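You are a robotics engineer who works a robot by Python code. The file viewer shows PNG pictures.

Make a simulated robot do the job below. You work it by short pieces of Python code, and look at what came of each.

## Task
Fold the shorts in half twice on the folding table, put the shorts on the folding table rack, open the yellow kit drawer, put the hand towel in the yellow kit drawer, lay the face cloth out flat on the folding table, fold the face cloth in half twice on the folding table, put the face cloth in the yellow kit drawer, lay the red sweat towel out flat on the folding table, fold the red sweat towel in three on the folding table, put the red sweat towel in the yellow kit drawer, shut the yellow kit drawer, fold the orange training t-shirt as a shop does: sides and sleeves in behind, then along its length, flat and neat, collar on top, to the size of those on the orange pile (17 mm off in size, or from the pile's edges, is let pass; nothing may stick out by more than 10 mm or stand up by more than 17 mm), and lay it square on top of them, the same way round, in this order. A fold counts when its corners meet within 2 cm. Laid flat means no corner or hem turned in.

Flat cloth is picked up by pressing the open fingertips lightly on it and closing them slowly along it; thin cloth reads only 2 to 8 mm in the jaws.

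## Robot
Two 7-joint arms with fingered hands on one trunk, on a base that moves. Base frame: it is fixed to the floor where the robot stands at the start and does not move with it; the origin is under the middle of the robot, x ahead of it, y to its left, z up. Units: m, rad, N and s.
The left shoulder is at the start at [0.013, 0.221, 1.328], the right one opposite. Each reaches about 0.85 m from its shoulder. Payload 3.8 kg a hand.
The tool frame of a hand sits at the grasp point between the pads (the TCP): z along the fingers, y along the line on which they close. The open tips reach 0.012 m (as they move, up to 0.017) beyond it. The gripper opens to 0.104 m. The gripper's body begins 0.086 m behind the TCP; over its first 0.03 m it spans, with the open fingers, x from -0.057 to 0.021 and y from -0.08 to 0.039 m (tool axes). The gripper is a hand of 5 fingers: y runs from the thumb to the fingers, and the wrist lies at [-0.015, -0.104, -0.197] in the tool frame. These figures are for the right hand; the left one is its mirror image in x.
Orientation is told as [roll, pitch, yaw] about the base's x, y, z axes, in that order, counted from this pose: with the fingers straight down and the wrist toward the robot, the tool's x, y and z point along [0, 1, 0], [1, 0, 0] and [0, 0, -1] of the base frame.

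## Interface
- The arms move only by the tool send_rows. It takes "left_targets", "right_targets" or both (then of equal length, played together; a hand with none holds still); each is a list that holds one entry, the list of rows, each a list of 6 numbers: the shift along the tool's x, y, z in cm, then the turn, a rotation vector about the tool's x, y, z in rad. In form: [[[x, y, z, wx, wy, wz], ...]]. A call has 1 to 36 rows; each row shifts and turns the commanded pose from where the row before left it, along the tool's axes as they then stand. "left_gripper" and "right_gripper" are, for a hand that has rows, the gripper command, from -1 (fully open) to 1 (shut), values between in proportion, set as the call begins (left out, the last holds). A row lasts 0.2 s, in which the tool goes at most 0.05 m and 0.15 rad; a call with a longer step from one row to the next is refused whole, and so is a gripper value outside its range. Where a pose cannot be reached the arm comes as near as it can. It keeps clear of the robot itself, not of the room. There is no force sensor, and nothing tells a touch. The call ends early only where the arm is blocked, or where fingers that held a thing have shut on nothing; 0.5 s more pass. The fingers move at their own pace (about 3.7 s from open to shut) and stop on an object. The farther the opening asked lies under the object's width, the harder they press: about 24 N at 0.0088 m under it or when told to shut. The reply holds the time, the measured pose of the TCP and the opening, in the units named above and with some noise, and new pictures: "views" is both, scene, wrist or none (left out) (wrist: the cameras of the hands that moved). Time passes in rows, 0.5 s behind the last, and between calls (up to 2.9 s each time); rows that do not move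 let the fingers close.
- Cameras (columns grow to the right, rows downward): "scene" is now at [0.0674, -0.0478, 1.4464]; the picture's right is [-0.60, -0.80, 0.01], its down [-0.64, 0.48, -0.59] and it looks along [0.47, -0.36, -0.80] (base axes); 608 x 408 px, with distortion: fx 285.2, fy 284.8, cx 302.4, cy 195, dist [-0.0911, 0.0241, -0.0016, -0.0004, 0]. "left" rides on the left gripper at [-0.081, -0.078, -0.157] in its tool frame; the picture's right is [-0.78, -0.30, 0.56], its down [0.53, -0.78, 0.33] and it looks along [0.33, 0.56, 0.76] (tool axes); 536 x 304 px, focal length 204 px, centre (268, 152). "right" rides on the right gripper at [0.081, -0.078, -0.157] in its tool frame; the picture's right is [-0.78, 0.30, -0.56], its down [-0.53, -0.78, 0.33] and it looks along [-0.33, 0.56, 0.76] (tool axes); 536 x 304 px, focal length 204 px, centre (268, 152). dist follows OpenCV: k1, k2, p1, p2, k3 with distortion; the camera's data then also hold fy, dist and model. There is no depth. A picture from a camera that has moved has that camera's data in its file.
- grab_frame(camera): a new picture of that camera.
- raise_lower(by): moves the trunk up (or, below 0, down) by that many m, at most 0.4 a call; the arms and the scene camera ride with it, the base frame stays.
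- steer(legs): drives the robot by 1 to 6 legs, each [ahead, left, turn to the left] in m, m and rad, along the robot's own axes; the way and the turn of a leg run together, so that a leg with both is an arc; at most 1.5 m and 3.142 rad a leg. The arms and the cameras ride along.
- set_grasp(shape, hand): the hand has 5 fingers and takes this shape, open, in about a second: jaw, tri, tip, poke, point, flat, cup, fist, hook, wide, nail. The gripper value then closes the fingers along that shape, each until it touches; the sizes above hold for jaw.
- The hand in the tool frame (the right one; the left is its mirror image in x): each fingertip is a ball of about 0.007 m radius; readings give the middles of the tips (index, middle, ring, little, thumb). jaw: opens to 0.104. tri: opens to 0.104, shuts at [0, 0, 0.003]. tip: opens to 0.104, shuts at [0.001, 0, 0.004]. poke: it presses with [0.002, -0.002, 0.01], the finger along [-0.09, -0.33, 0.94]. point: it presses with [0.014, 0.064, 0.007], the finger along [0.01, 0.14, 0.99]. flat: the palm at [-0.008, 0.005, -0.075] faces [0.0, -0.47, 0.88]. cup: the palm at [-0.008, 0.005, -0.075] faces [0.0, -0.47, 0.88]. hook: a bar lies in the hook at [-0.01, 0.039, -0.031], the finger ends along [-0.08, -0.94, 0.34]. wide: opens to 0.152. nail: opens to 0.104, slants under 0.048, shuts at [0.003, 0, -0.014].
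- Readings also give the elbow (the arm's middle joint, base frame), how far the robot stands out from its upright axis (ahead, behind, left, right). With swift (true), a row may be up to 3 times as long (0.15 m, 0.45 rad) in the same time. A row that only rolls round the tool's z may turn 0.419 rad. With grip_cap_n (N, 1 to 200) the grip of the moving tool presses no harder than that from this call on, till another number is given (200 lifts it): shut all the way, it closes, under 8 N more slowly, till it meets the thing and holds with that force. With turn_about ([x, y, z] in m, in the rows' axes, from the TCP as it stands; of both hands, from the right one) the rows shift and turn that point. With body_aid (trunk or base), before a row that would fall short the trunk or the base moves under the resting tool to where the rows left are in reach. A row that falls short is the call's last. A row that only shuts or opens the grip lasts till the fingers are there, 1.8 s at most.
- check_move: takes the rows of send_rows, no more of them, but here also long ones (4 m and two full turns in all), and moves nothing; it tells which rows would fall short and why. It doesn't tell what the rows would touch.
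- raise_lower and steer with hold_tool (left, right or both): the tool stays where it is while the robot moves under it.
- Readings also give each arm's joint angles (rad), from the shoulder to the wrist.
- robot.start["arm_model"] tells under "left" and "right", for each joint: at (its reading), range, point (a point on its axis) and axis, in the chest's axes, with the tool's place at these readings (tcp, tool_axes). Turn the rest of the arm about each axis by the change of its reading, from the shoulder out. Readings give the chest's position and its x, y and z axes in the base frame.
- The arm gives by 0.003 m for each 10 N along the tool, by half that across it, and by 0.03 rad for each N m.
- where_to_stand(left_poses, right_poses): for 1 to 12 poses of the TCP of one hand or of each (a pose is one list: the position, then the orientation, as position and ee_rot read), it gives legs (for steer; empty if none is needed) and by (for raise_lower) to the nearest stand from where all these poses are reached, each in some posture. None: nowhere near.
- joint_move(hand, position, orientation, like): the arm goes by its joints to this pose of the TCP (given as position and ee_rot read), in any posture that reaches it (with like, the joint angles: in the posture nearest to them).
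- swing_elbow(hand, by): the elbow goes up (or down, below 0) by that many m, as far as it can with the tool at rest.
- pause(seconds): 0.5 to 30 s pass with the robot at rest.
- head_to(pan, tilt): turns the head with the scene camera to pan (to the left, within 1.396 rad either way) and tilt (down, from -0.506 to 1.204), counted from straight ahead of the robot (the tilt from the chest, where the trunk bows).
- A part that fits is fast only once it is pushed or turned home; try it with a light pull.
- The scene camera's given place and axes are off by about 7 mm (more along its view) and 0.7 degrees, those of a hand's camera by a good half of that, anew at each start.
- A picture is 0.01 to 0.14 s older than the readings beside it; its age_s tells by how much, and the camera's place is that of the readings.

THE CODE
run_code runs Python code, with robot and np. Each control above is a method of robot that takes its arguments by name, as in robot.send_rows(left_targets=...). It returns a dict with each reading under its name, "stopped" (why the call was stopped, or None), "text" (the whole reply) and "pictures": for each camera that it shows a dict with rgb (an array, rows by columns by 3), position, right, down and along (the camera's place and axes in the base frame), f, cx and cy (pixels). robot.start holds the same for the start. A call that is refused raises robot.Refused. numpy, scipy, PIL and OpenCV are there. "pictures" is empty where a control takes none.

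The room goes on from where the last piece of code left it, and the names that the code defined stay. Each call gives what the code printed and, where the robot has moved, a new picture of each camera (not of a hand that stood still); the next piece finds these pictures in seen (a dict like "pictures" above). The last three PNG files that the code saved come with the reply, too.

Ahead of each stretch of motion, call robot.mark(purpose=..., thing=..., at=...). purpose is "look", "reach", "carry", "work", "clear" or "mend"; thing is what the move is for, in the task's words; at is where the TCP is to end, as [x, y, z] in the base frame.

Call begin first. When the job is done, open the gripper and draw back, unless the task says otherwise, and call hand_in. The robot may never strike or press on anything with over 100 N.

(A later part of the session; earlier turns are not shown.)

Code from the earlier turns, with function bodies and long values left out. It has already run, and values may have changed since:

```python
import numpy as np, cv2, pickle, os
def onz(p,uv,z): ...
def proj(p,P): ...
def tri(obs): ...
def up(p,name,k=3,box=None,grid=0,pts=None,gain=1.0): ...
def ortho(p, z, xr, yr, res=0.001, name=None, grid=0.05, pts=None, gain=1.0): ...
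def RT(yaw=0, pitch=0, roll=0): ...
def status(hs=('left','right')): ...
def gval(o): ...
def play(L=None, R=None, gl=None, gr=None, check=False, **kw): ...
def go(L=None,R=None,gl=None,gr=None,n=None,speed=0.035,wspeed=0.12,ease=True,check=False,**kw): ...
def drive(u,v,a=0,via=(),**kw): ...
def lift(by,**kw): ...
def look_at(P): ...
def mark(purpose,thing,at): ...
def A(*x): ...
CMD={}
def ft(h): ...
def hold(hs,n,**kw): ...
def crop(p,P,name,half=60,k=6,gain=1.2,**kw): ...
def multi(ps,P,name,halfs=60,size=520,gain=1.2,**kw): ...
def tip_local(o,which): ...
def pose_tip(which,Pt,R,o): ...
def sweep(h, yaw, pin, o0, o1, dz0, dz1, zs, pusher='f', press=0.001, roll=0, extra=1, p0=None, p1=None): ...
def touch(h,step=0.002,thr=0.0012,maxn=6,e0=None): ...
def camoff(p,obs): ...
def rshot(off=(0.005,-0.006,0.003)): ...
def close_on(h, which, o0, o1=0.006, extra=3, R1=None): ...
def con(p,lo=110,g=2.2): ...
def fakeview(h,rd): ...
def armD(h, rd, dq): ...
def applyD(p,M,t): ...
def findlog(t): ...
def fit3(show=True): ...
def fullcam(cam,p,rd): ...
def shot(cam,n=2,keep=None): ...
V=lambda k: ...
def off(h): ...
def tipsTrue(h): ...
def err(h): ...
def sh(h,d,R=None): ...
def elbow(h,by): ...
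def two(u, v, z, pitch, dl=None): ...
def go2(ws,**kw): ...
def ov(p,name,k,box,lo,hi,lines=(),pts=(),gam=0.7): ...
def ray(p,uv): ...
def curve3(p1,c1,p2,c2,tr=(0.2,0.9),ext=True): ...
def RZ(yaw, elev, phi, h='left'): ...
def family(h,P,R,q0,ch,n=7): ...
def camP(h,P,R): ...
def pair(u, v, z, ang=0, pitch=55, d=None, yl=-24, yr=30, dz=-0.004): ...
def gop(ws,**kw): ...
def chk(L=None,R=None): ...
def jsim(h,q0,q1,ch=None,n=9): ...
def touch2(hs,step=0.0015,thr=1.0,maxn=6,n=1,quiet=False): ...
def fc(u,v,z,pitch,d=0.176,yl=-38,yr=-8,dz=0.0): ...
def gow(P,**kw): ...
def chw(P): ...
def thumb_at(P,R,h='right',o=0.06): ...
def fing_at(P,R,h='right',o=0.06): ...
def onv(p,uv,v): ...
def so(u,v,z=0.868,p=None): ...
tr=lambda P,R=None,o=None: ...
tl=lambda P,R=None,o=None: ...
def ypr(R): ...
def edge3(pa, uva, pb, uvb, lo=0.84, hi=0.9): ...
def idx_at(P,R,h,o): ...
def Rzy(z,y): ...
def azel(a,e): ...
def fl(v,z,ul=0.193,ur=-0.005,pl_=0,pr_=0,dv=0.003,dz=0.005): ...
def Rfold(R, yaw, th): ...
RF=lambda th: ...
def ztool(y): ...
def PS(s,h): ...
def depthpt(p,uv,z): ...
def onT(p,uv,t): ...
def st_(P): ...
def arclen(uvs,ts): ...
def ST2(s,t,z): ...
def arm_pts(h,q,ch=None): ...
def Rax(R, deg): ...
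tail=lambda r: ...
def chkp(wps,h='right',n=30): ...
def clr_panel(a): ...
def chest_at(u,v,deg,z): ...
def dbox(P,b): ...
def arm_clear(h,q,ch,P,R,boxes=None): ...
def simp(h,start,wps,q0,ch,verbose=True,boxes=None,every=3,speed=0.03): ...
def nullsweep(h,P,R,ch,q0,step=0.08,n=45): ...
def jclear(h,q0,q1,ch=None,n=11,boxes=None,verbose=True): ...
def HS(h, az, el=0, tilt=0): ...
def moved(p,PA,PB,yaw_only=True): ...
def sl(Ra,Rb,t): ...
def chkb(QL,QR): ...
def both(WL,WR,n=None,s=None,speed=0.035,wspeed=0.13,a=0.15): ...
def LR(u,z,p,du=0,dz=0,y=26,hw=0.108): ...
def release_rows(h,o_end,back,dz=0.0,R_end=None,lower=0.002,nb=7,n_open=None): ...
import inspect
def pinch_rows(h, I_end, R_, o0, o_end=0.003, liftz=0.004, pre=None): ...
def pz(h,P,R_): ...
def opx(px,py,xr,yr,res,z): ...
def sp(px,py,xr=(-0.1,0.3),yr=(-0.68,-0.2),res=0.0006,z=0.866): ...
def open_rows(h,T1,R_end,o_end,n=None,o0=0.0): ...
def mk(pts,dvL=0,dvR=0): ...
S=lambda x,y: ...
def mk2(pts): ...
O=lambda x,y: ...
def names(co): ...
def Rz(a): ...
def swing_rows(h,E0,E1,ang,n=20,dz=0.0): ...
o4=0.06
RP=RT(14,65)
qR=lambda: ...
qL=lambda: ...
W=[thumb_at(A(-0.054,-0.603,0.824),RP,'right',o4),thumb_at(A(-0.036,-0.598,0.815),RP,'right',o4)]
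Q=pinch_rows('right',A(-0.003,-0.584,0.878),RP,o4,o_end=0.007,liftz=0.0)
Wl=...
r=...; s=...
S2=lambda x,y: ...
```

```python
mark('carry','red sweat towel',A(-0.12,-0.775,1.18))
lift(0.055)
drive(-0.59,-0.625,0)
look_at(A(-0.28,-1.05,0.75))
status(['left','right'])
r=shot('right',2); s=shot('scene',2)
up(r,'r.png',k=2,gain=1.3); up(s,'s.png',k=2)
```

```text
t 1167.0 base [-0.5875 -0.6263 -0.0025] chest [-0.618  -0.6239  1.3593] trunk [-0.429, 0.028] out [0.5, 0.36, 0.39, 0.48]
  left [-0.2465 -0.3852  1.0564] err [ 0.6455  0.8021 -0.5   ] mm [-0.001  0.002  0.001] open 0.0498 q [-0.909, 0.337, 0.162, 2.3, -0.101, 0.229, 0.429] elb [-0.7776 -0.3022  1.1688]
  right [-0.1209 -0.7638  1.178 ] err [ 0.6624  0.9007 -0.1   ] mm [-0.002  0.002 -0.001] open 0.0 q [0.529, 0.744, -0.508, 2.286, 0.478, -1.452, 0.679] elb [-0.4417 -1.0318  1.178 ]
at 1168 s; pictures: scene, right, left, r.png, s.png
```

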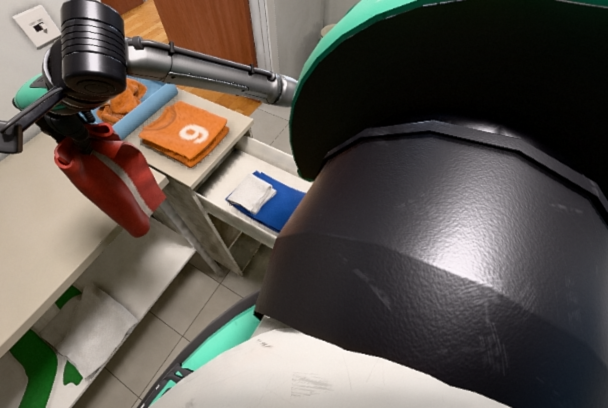

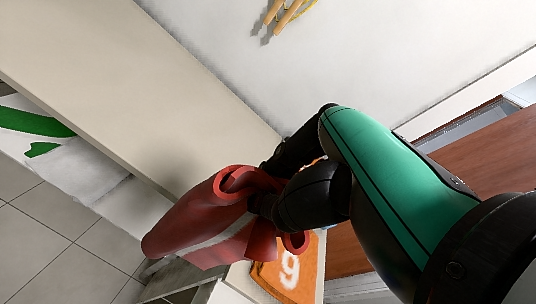

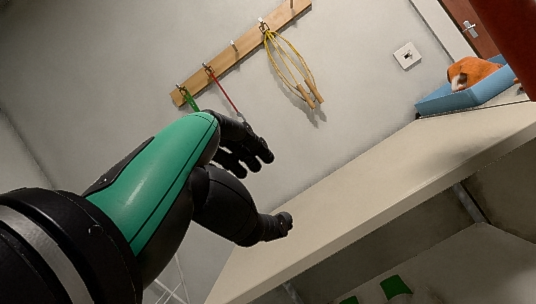

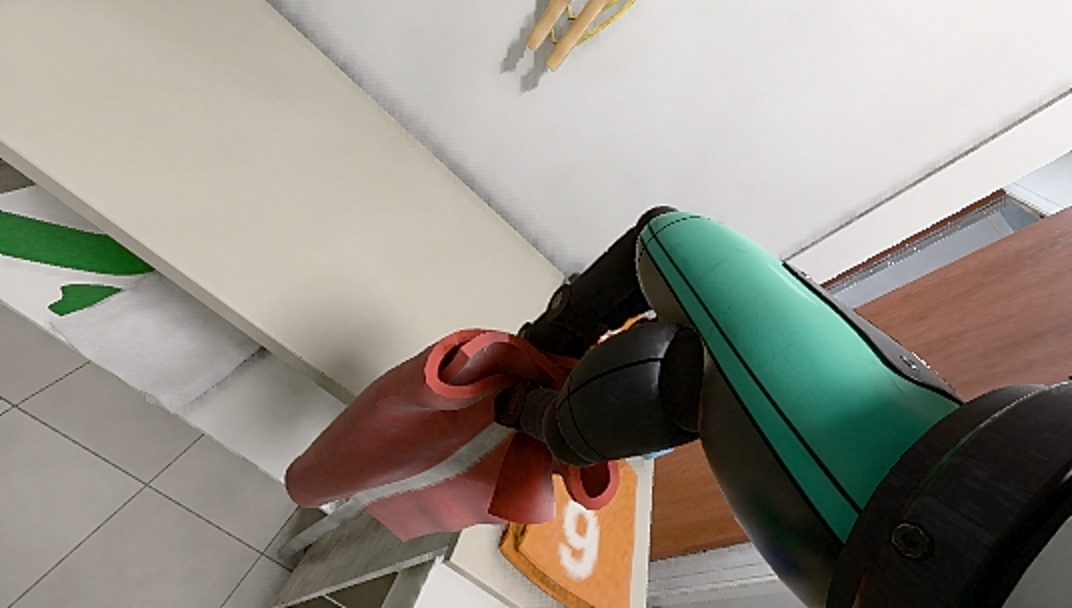

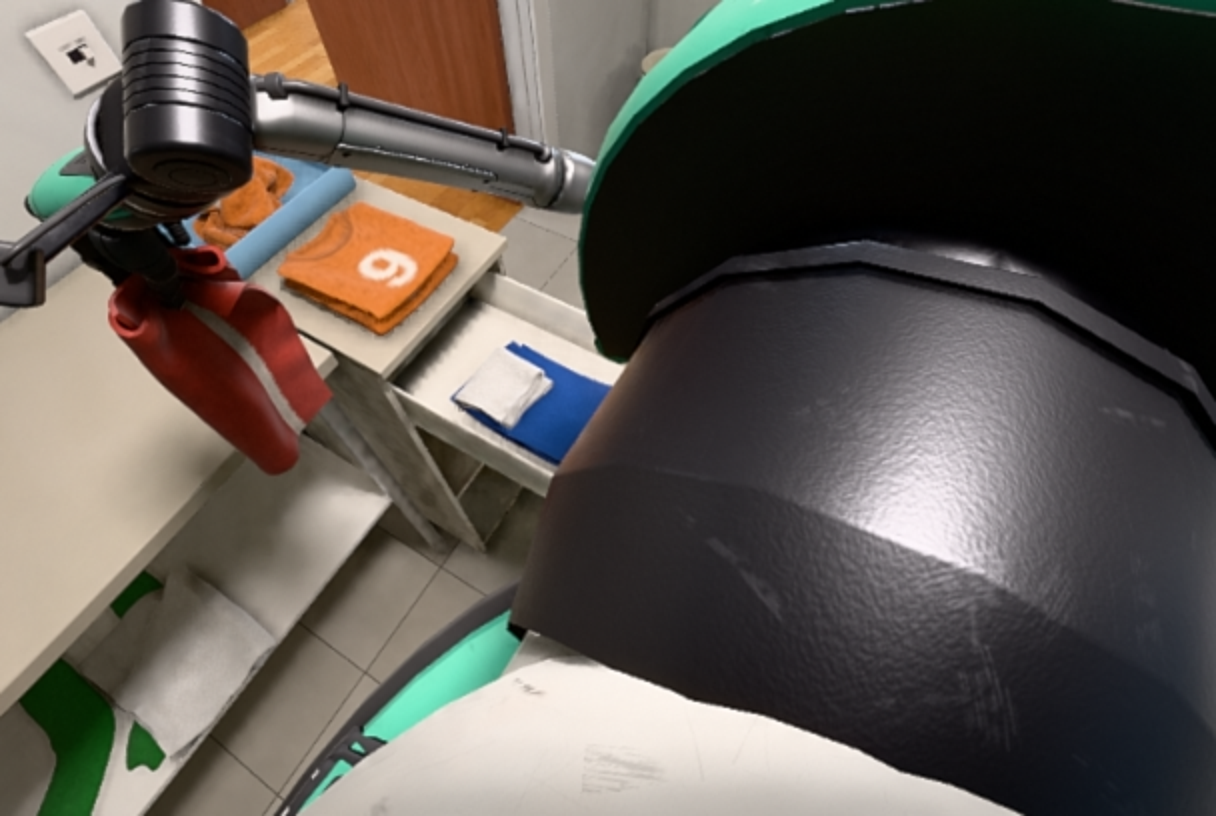

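```python
Wd=[pz('right',(-0.21,-0.93,1.125),RT(4,10)),pz('right',(-0.325,-1.025,1.055),RT(0,4)),pz('right',(-0.365,-1.04,0.975),RT(0,-2))]
Wd2=[pz('right',(-0.365,-1.04,0.94),RT(0,-6)),pz('right',(-0.31,-1.04,0.89),RT(0,-12)),pz('right',(-0.24,-1.04,0.82),RT(0,-18)),pz('right',(-0.185,-1.04,0.775),RT(0,-24))]
if chkp(Wd+Wd2):
    mark('carry','red sweat towel',A(-0.365,-1.04,0.975))
    go(R=Wd,n=20)
    robot.pause(seconds=0.5)
    r=shot('right',2); s=shot('scene',2)
    status(['right'])
    pts=[A(-0.434,-0.933,0.70),A(-0.434,-1.171,0.70),A(-0.385,-0.975,0.712),A(-0.385,-1.12,0.712),A(-0.237,-0.972,0.74),A(-0.237,-1.09,0.74),A(-0.434,-0.933,0.837),A(-0.365,-1.04,0.745)]
    print([np.round(proj(r,p)*2) for p in pts])
    up(r,'r.png',k=2,gain=1.3); up(s,'s.png',k=2)
```

```text
19 every row is in reach
t 1172.0 base [-0.5875 -0.6263 -0.0025] chest [-0.6182 -0.6242  1.3596] trunk [-0.429, 0.028] out [0.38, 0.36, 0.39, 0.48]
  right [-0.3665 -1.0401  0.9731] err [-0.307   0.127   0.3841] mm [-0.002  0.     0.003] open 0.0 q [-0.901, 0.311, 0.728, 2.325, 0.894, -1.049, -0.295] elb [-0.7771 -0.9537  1.1741]
[array([202., 451.]), array([458., 552.]), array([295., 415.]), array([440., 481.]), array([388., 273.]), array([485., 333.]), array([182., 443.]), array([386., 423.])]
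at 1174 s; pictures: scene, right, r.png, s.png
```

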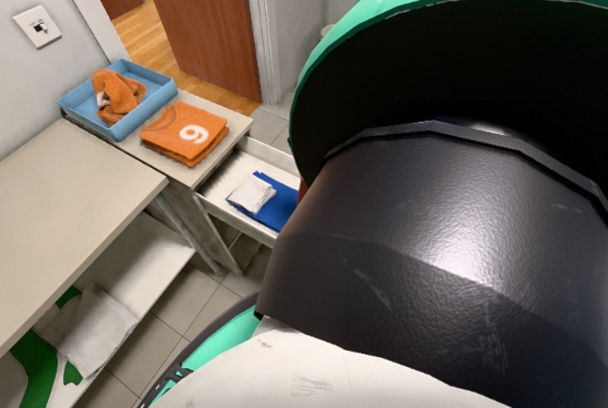

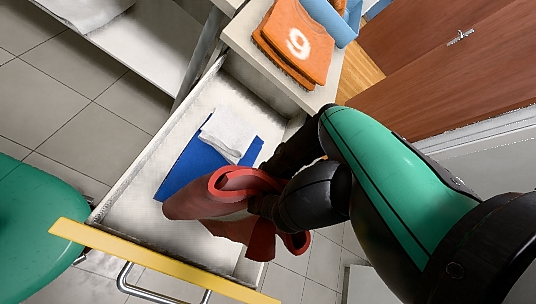

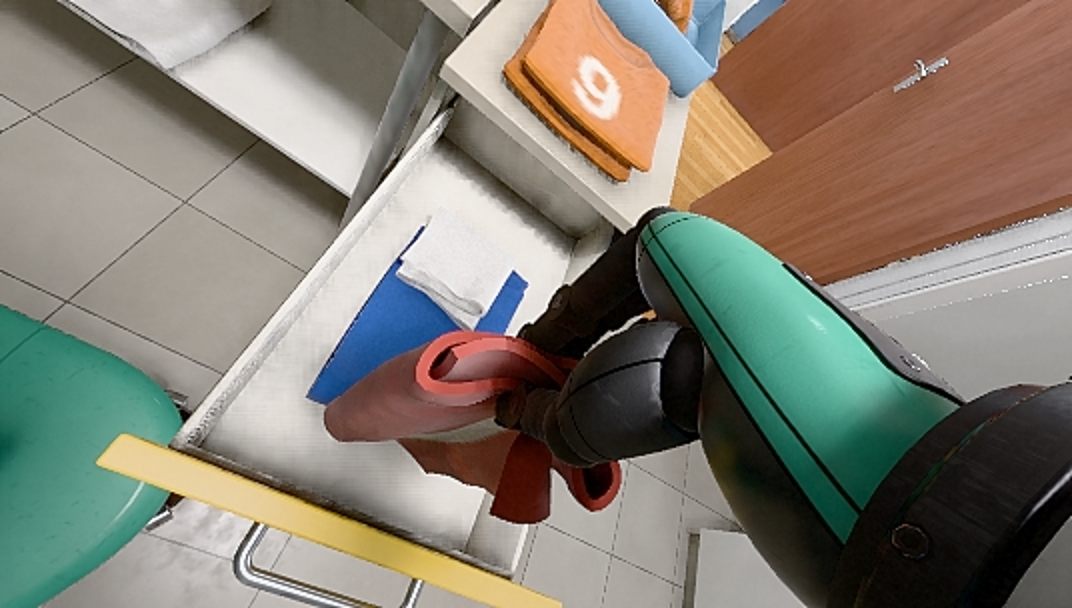

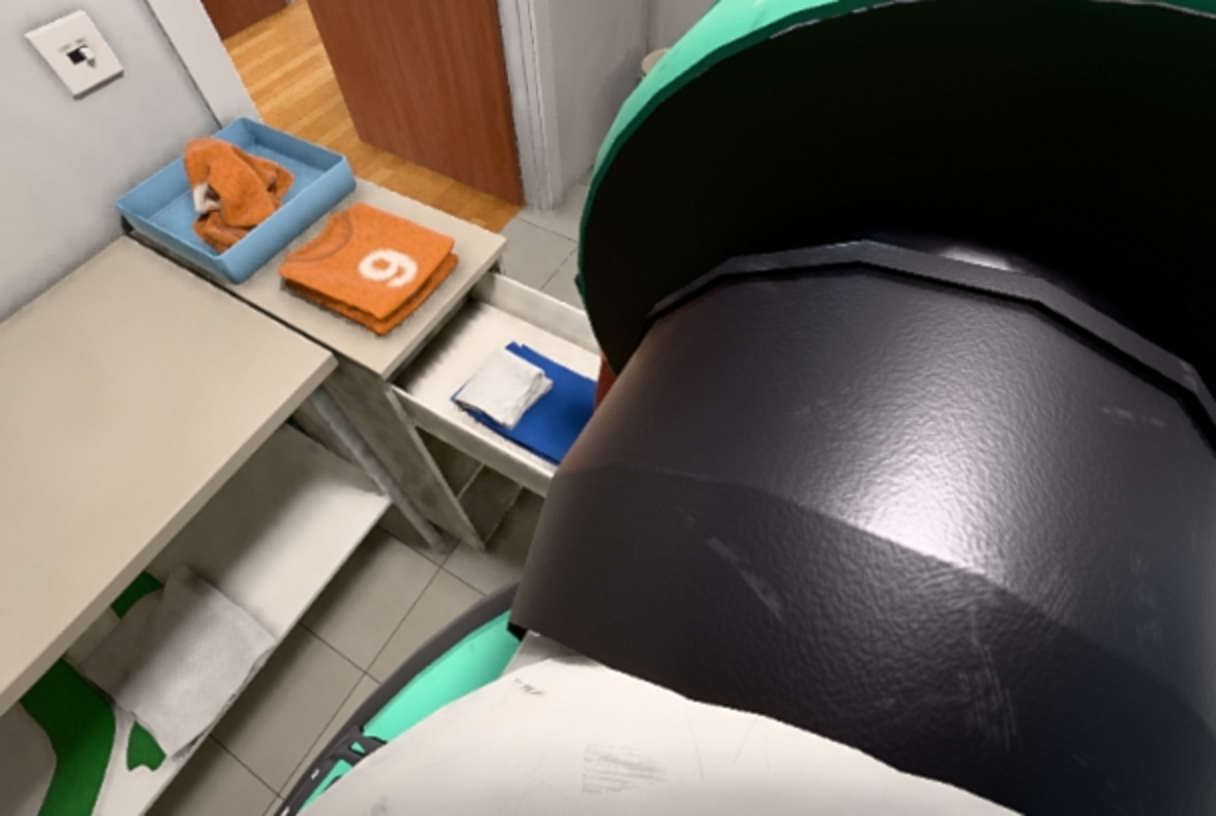

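```python
print(onz(r,(335/2,432/2),0.745),onz(r,(425/2,472/2),0.755))
Wd2=[pz('right',(-0.378,-1.04,0.945),RT(0,-8)),pz('right',(-0.355,-1.04,0.915),RT(0,-12)),pz('right',(-0.30,-1.04,0.875),RT(0,-16)),pz('right',(-0.25,-1.04,0.83),RT(0,-20))]
if chkp(Wd2):
    mark('carry','red sweat towel',A(-0.2,-1.04,0.77))
    go(R=Wd2,n=15)
    r=shot('right',2); s=shot('scene',2)
    status(['right'])
    up(r,'r.png',k=3,box=(0,30,400,304),gain=1.4); up(s,'s.png',k=6,box=(180,130,330,270))
```

```text
[-0.3882 -1.007   0.745 ] [-0.3884 -1.0882  0.755 ]
6 every row is in reach
t 1177.2 base [-0.5875 -0.6263 -0.0025] chest [-0.6182 -0.6242  1.3596] trunk [-0.429, 0.028] out [0.41, 0.36, 0.39, 0.48]
  right [-0.253  -1.0412  0.8293] err [ 0.4622 -0.0034  0.2838] mm [-0.003 -0.     0.001] open 0.0 q [-0.216, 0.538, 0.168, 1.599, 0.597, -1.166, -0.136] elb [-0.6023 -0.999   1.1111]
at 1177 s; pictures: scene, right, r.png, s.png
```

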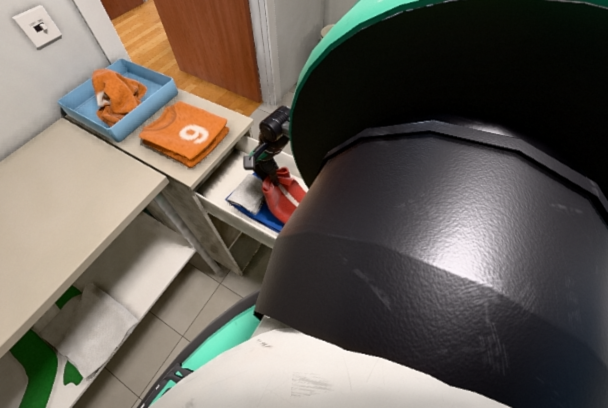

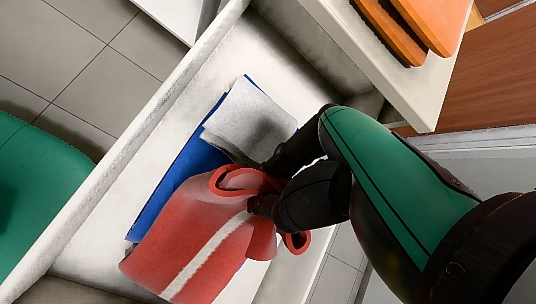

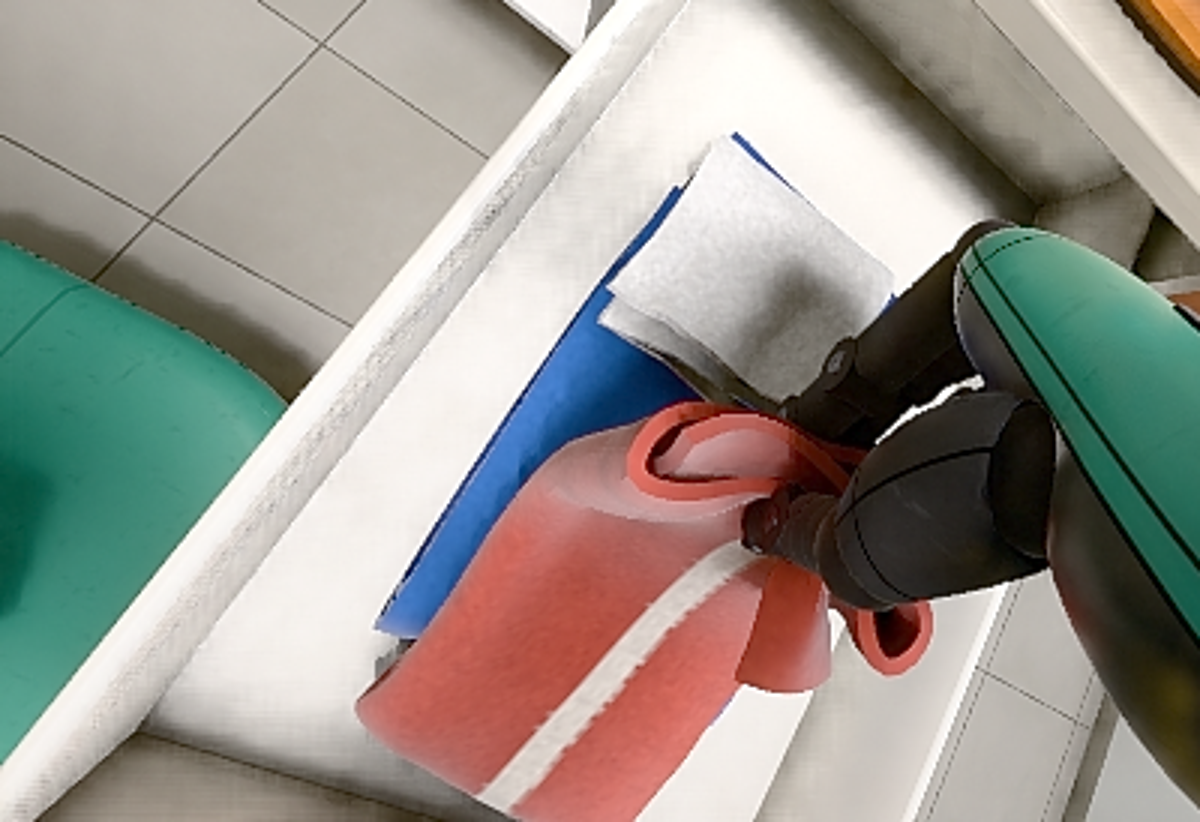

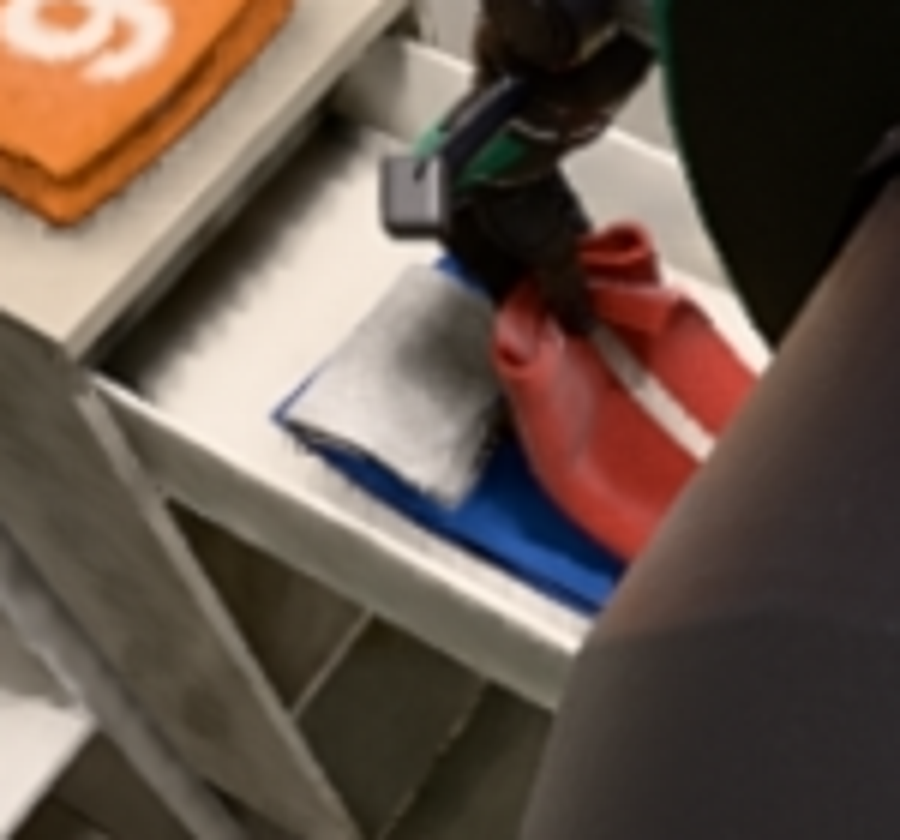

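```python
print(onz(r,(357/3,30+708/3),0.715),onz(r,(490/3,30+805/3),0.72))
W=[pz('right',(-0.222,-1.04,0.80),RT(0,-25)),pz('right',(-0.205,-1.04,0.772),RT(0,-30))]
if chkp(W):
    go(R=W,n=7)
    r=shot('right',2); s=shot('scene',2)
    status(['right']); print(tipsTrue('right'))
    up(r,'r.png',k=3,box=(0,30,400,304),gain=1.4); up(s,'s.png',k=6,box=(180,130,330,270))
```

```text
[-0.3925 -0.9842  0.715 ] [-0.4071 -1.0458  0.72  ]
2 every row is in reach
t 1178.9 base [-0.5875 -0.6263 -0.0025] chest [-0.6181 -0.6241  1.3596] trunk [-0.429, 0.028] out [0.46, 0.36, 0.39, 0.48]
  right [-0.2091 -1.0397  0.7708] err [-0.1131  0.6417  0.8103] mm [-0.003  0.001 -0.001] open 0.0 q [0.192, 0.48, -0.04, 1.058, 0.522, -1.169, -0.209] elb [-0.4995 -0.9785  1.1102]
[[-0.2044 -1.0348  0.7687]
 [-0.2048 -1.0499  0.7689]
 [-0.2059 -1.0667  0.7752]
 [-0.1968 -1.0815  0.7832]
 [-0.2205 -1.0413  0.7776]]
at 1179 s; pictures: scene, right, r.png, s.png
```

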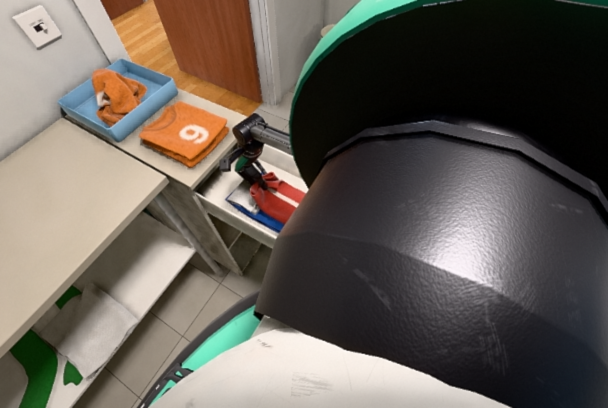

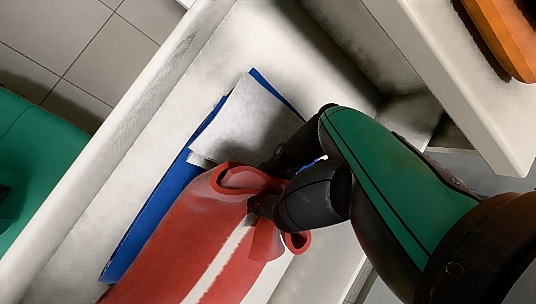

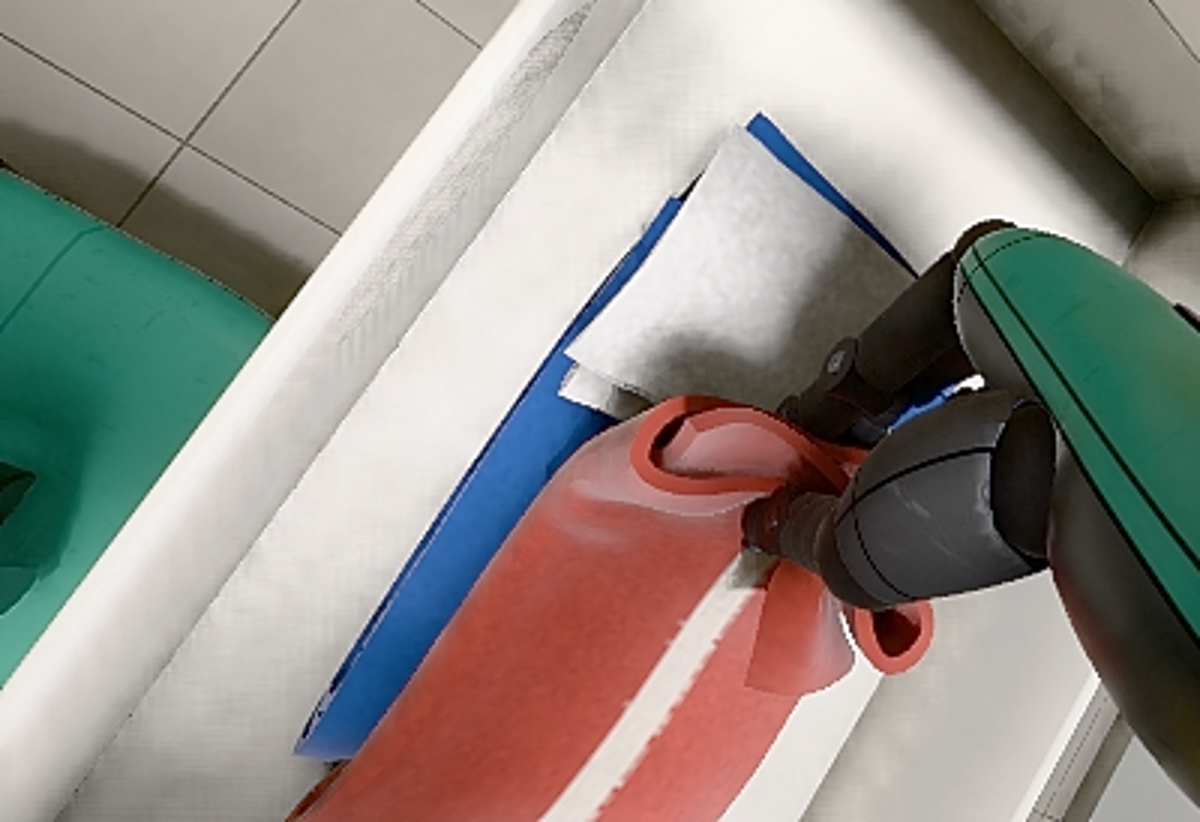

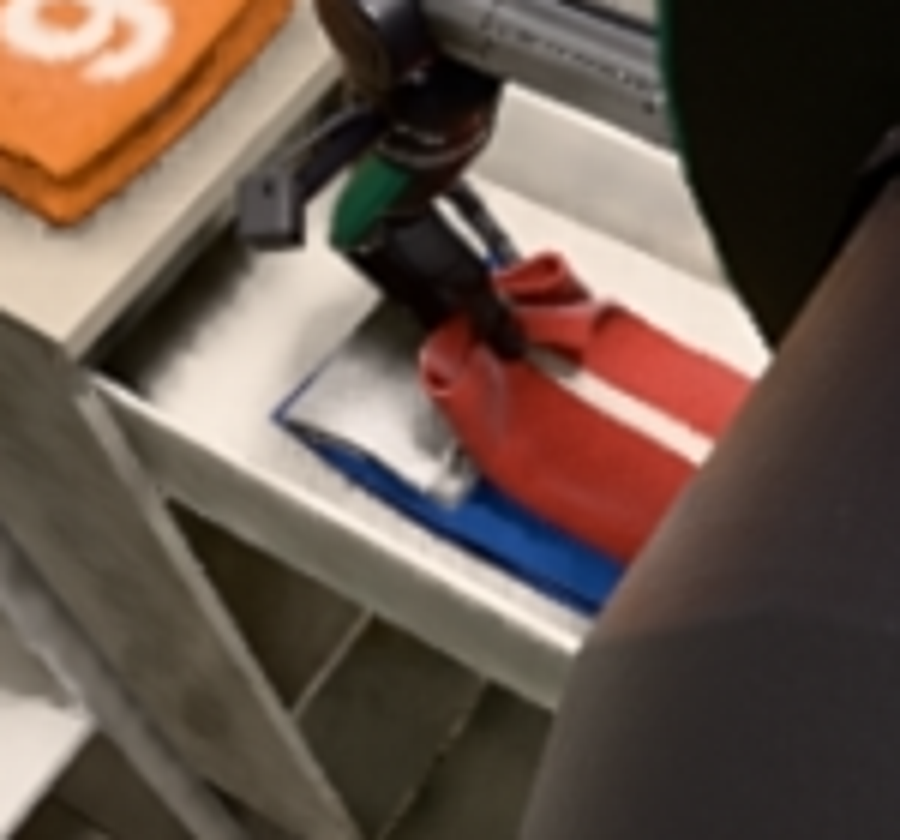

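```python
mark('clear','red sweat towel',A(-0.185,-1.04,0.785))
Q=open_rows('right',(0.006,0,-0.002),RT(0,-4),0.055,o0=0.004)
play(R=Q,gr=gval(0.055))
status(['right']); print(tipsTrue('right'))
r=shot('right',2); s=shot('scene',2)
up(r,'r.png',k=3,box=(0,30,400,304),gain=1.4); up(s,'s.png',k=6,box=(180,130,330,270))
```

```text
t 1181.6 base [-0.5876 -0.6262 -0.0025] chest [-0.6182 -0.624   1.3596] trunk [-0.429, 0.028] out [0.48, 0.36, 0.39, 0.48]
  right [-0.1837 -1.0406  0.7739] err [-0.4678  0.1468  0.8451] mm [ 0.     0.003 -0.002] open 0.0548 q [-0.082, 0.452, 0.105, 1.292, 0.654, -0.728, -0.314] elb [-0.5698 -0.9753  1.0971]
[[-0.1441 -1.0343  0.7699]
 [-0.1461 -1.0511  0.7702]
 [-0.1448 -1.0681  0.774 ]
 [-0.1418 -1.0822  0.7859]
 [-0.2157 -1.0407  0.7763]]
at 1182 s; pictures: scene, right, r.png, s.png
```

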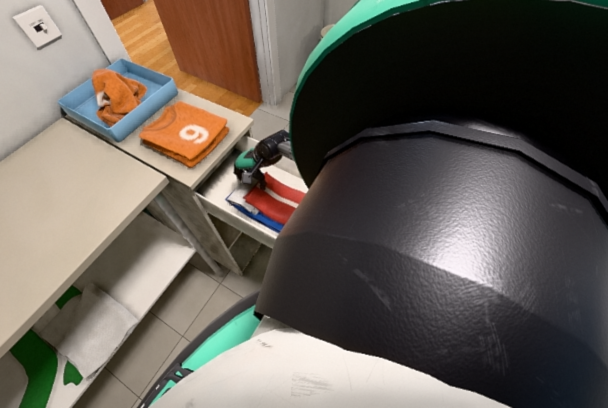

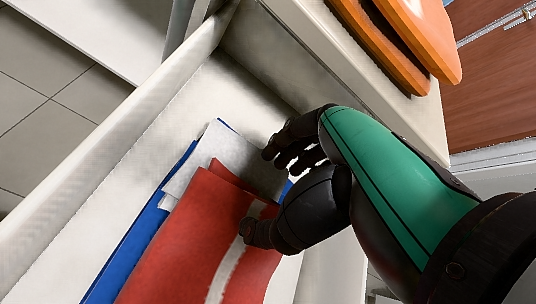

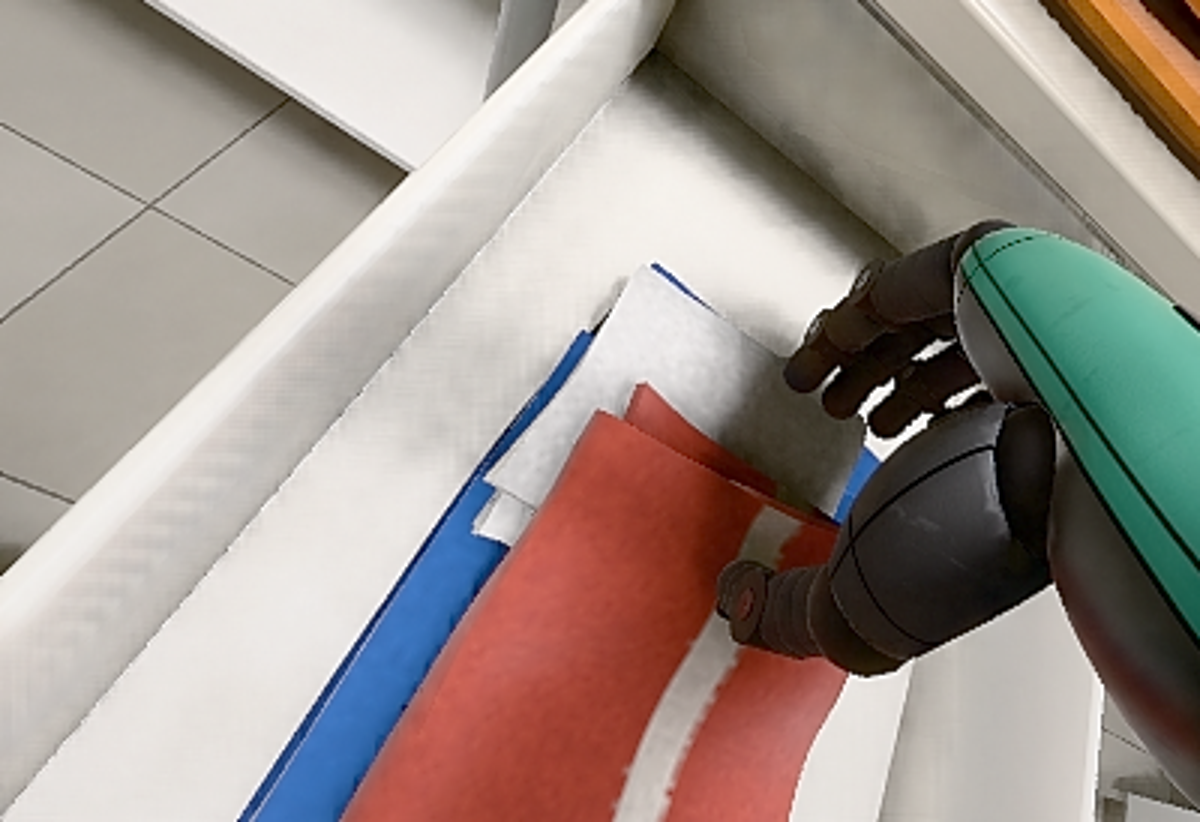

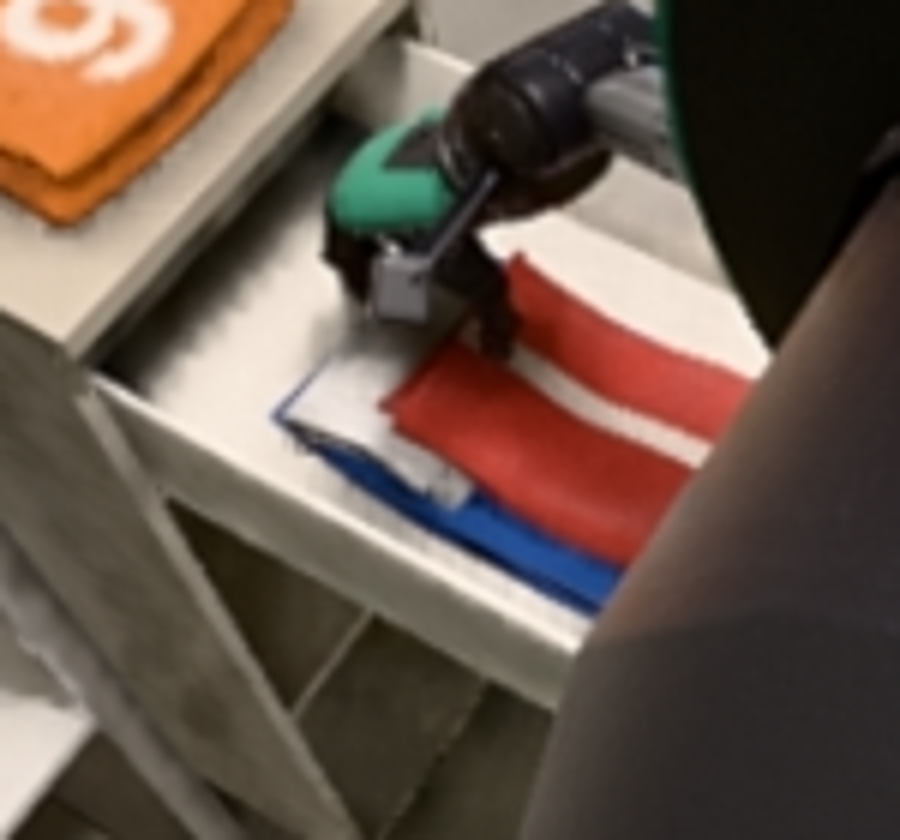

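```python
W=[(CMD['right'][0]+A(-0.003,0,0.04),RT(0,-4)),pz('right',(-0.24,-1.03,0.90),RT(0,-3)),pz('right',(-0.33,-1.02,0.935),RT(0,0))]
if chkp(W):
    mark('clear','red sweat towel',A(-0.33,-1.02,0.935))
    go(R=W[:2],n=8,gr=gval(0.03)); r1=shot('right',2,keep='reddr1')
    go(R=W[2:],n=5,gr=1)
    r=shot('right',2,keep='reddr2'); s=shot('scene',2,keep='reddrS')
    status(['right'])
    up(r1,'r1.png',k=4,box=(100,40,380,304),gain=1.2); up(r,'r.png',k=4,box=(100,40,380,304),gain=1.2); up(s,'s.png',k=8,box=(200,150,320,260))
```

```text
7 every row is in reach
t 1185.1 base [-0.5875 -0.6263 -0.0025] chest [-0.618  -0.6241  1.3593] trunk [-0.429, 0.028] out [0.38, 0.36, 0.39, 0.46]
  right [-0.3343 -1.0205  0.9336] err [ 0.1653 -0.1935  1.2742] mm [ 0.     0.002 -0.001] open 0.0 q [-0.836, 0.368, 0.548, 2.229, 0.756, -0.915, -0.204] elb [-0.759  -0.965   1.1621]
at 1185 s; pictures: scene, right, r1.png, r.png, s.png
```

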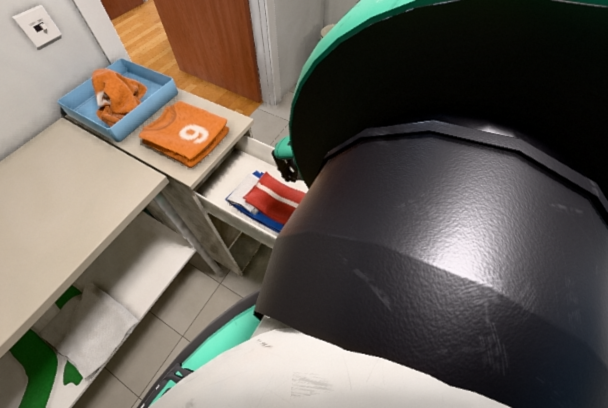

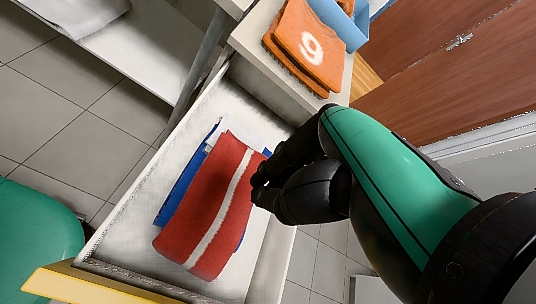

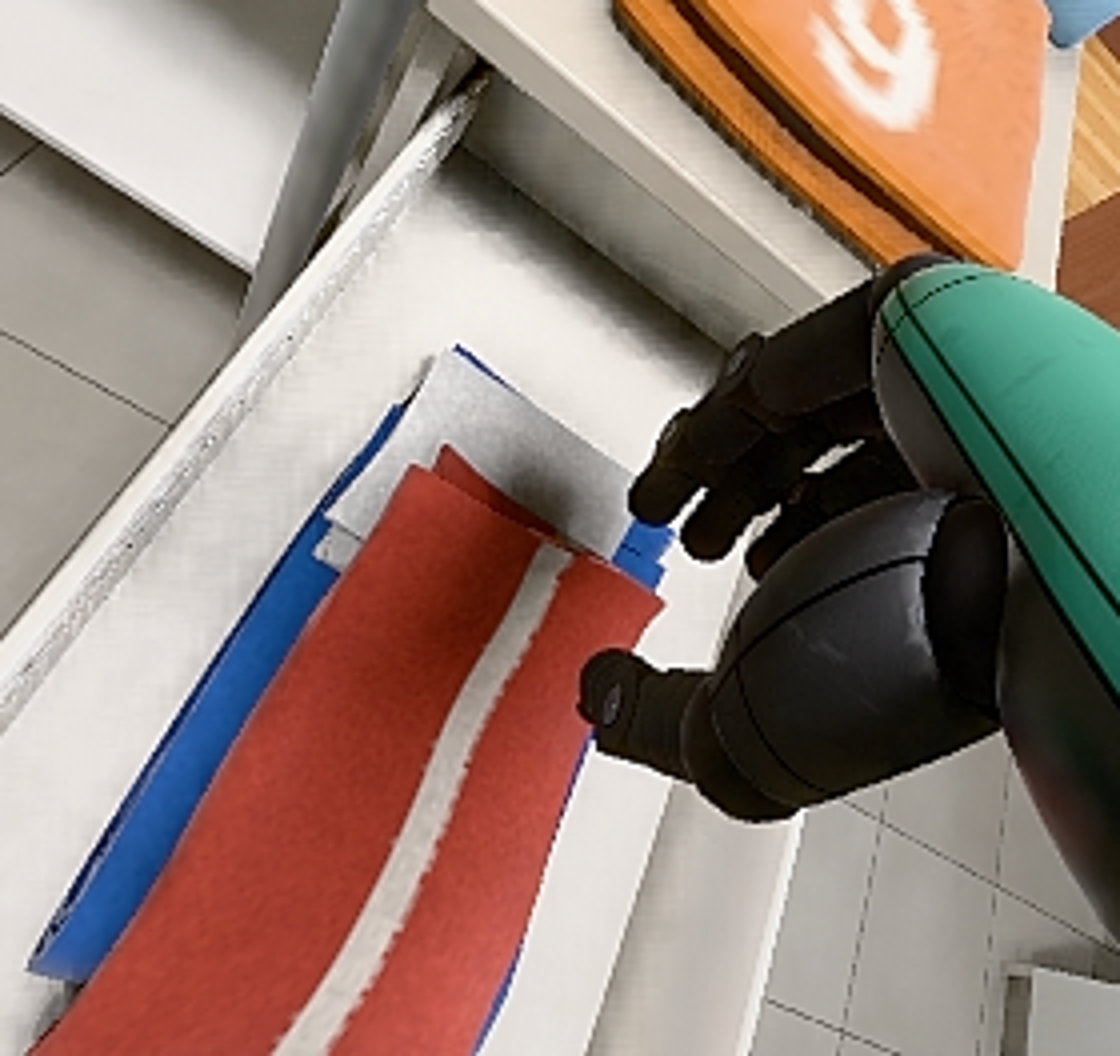

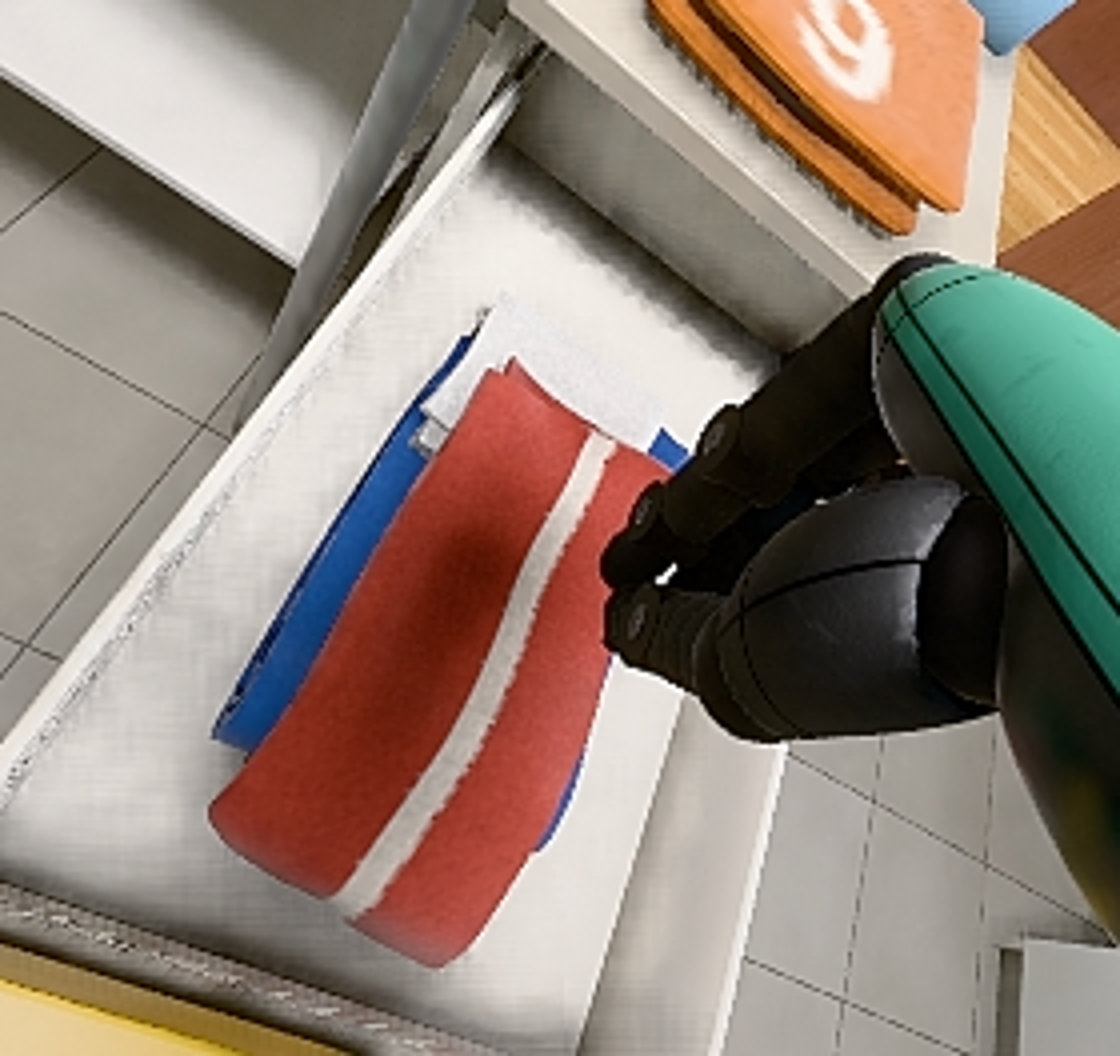

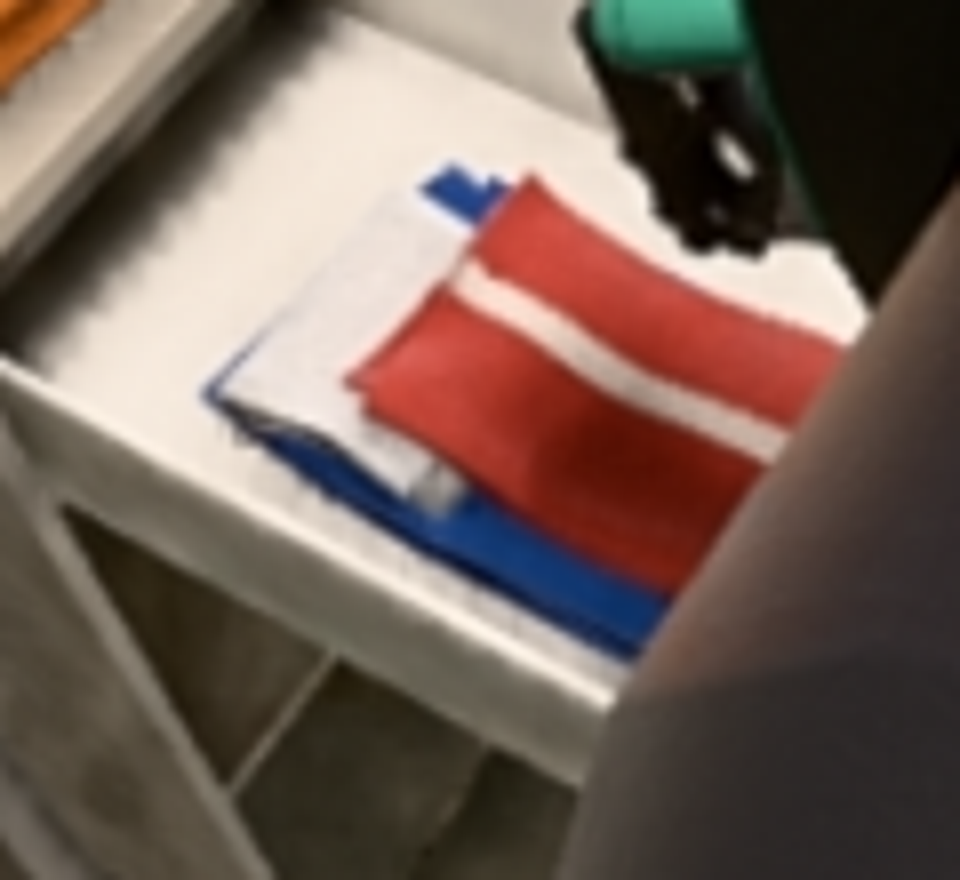

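```python
B=lambda x,y:(100+x/4,40+y/4); S3=lambda x,y:(200+x/8,150+y/8)
print('inner',tri([(r1,B(444,443)),(r,B(514,356)),(s,S3(345,381))]))
print('fold',tri([(r1,B(411,463)),(r,B(490,368)),(s,S3(366,410))]))
print('flap corner',tri([(r1,B(665,603)),(s,S3(531,174))]))
print('fc top',tri([(r1,B(325,515)),(r,B(420,405))]))
print('fc low',tri([(r1,B(313,557)),(r,B(409,443))]))
print('near end',onz(r,B(208,812),0.715),onz(r,B(438,967),0.715))
```

```text
inner (array([-0.1671, -0.9959,  0.7461]), [array([0.3, 0.5]), array([-0.9,  0.1]), array([-0.3, -0.5])])
fold (array([-0.1824, -0.9886,  0.7479]), [array([0.3, 0.4]), array([-0.9,  0.2]), array([-0.3, -0.5])])
flap corner (array([-0.1736, -1.1151,  0.7417]), [array([-0.2, -0.3]), array([ 0.2, -0.1])])
fc top (array([-0.2126, -0.9723,  0.7369]), [array([-0.1, -0. ]), array([0., 0.])])
fc low (array([-0.2241, -0.9782,  0.7207]), [array([0.1, 0.1]), array([-0.1, -0.1])])
near end [-0.3924 -0.9863  0.715 ] [-0.4124 -1.0942  0.715 ]
at 1185 s; pictures: none, as the robot has not moved
```

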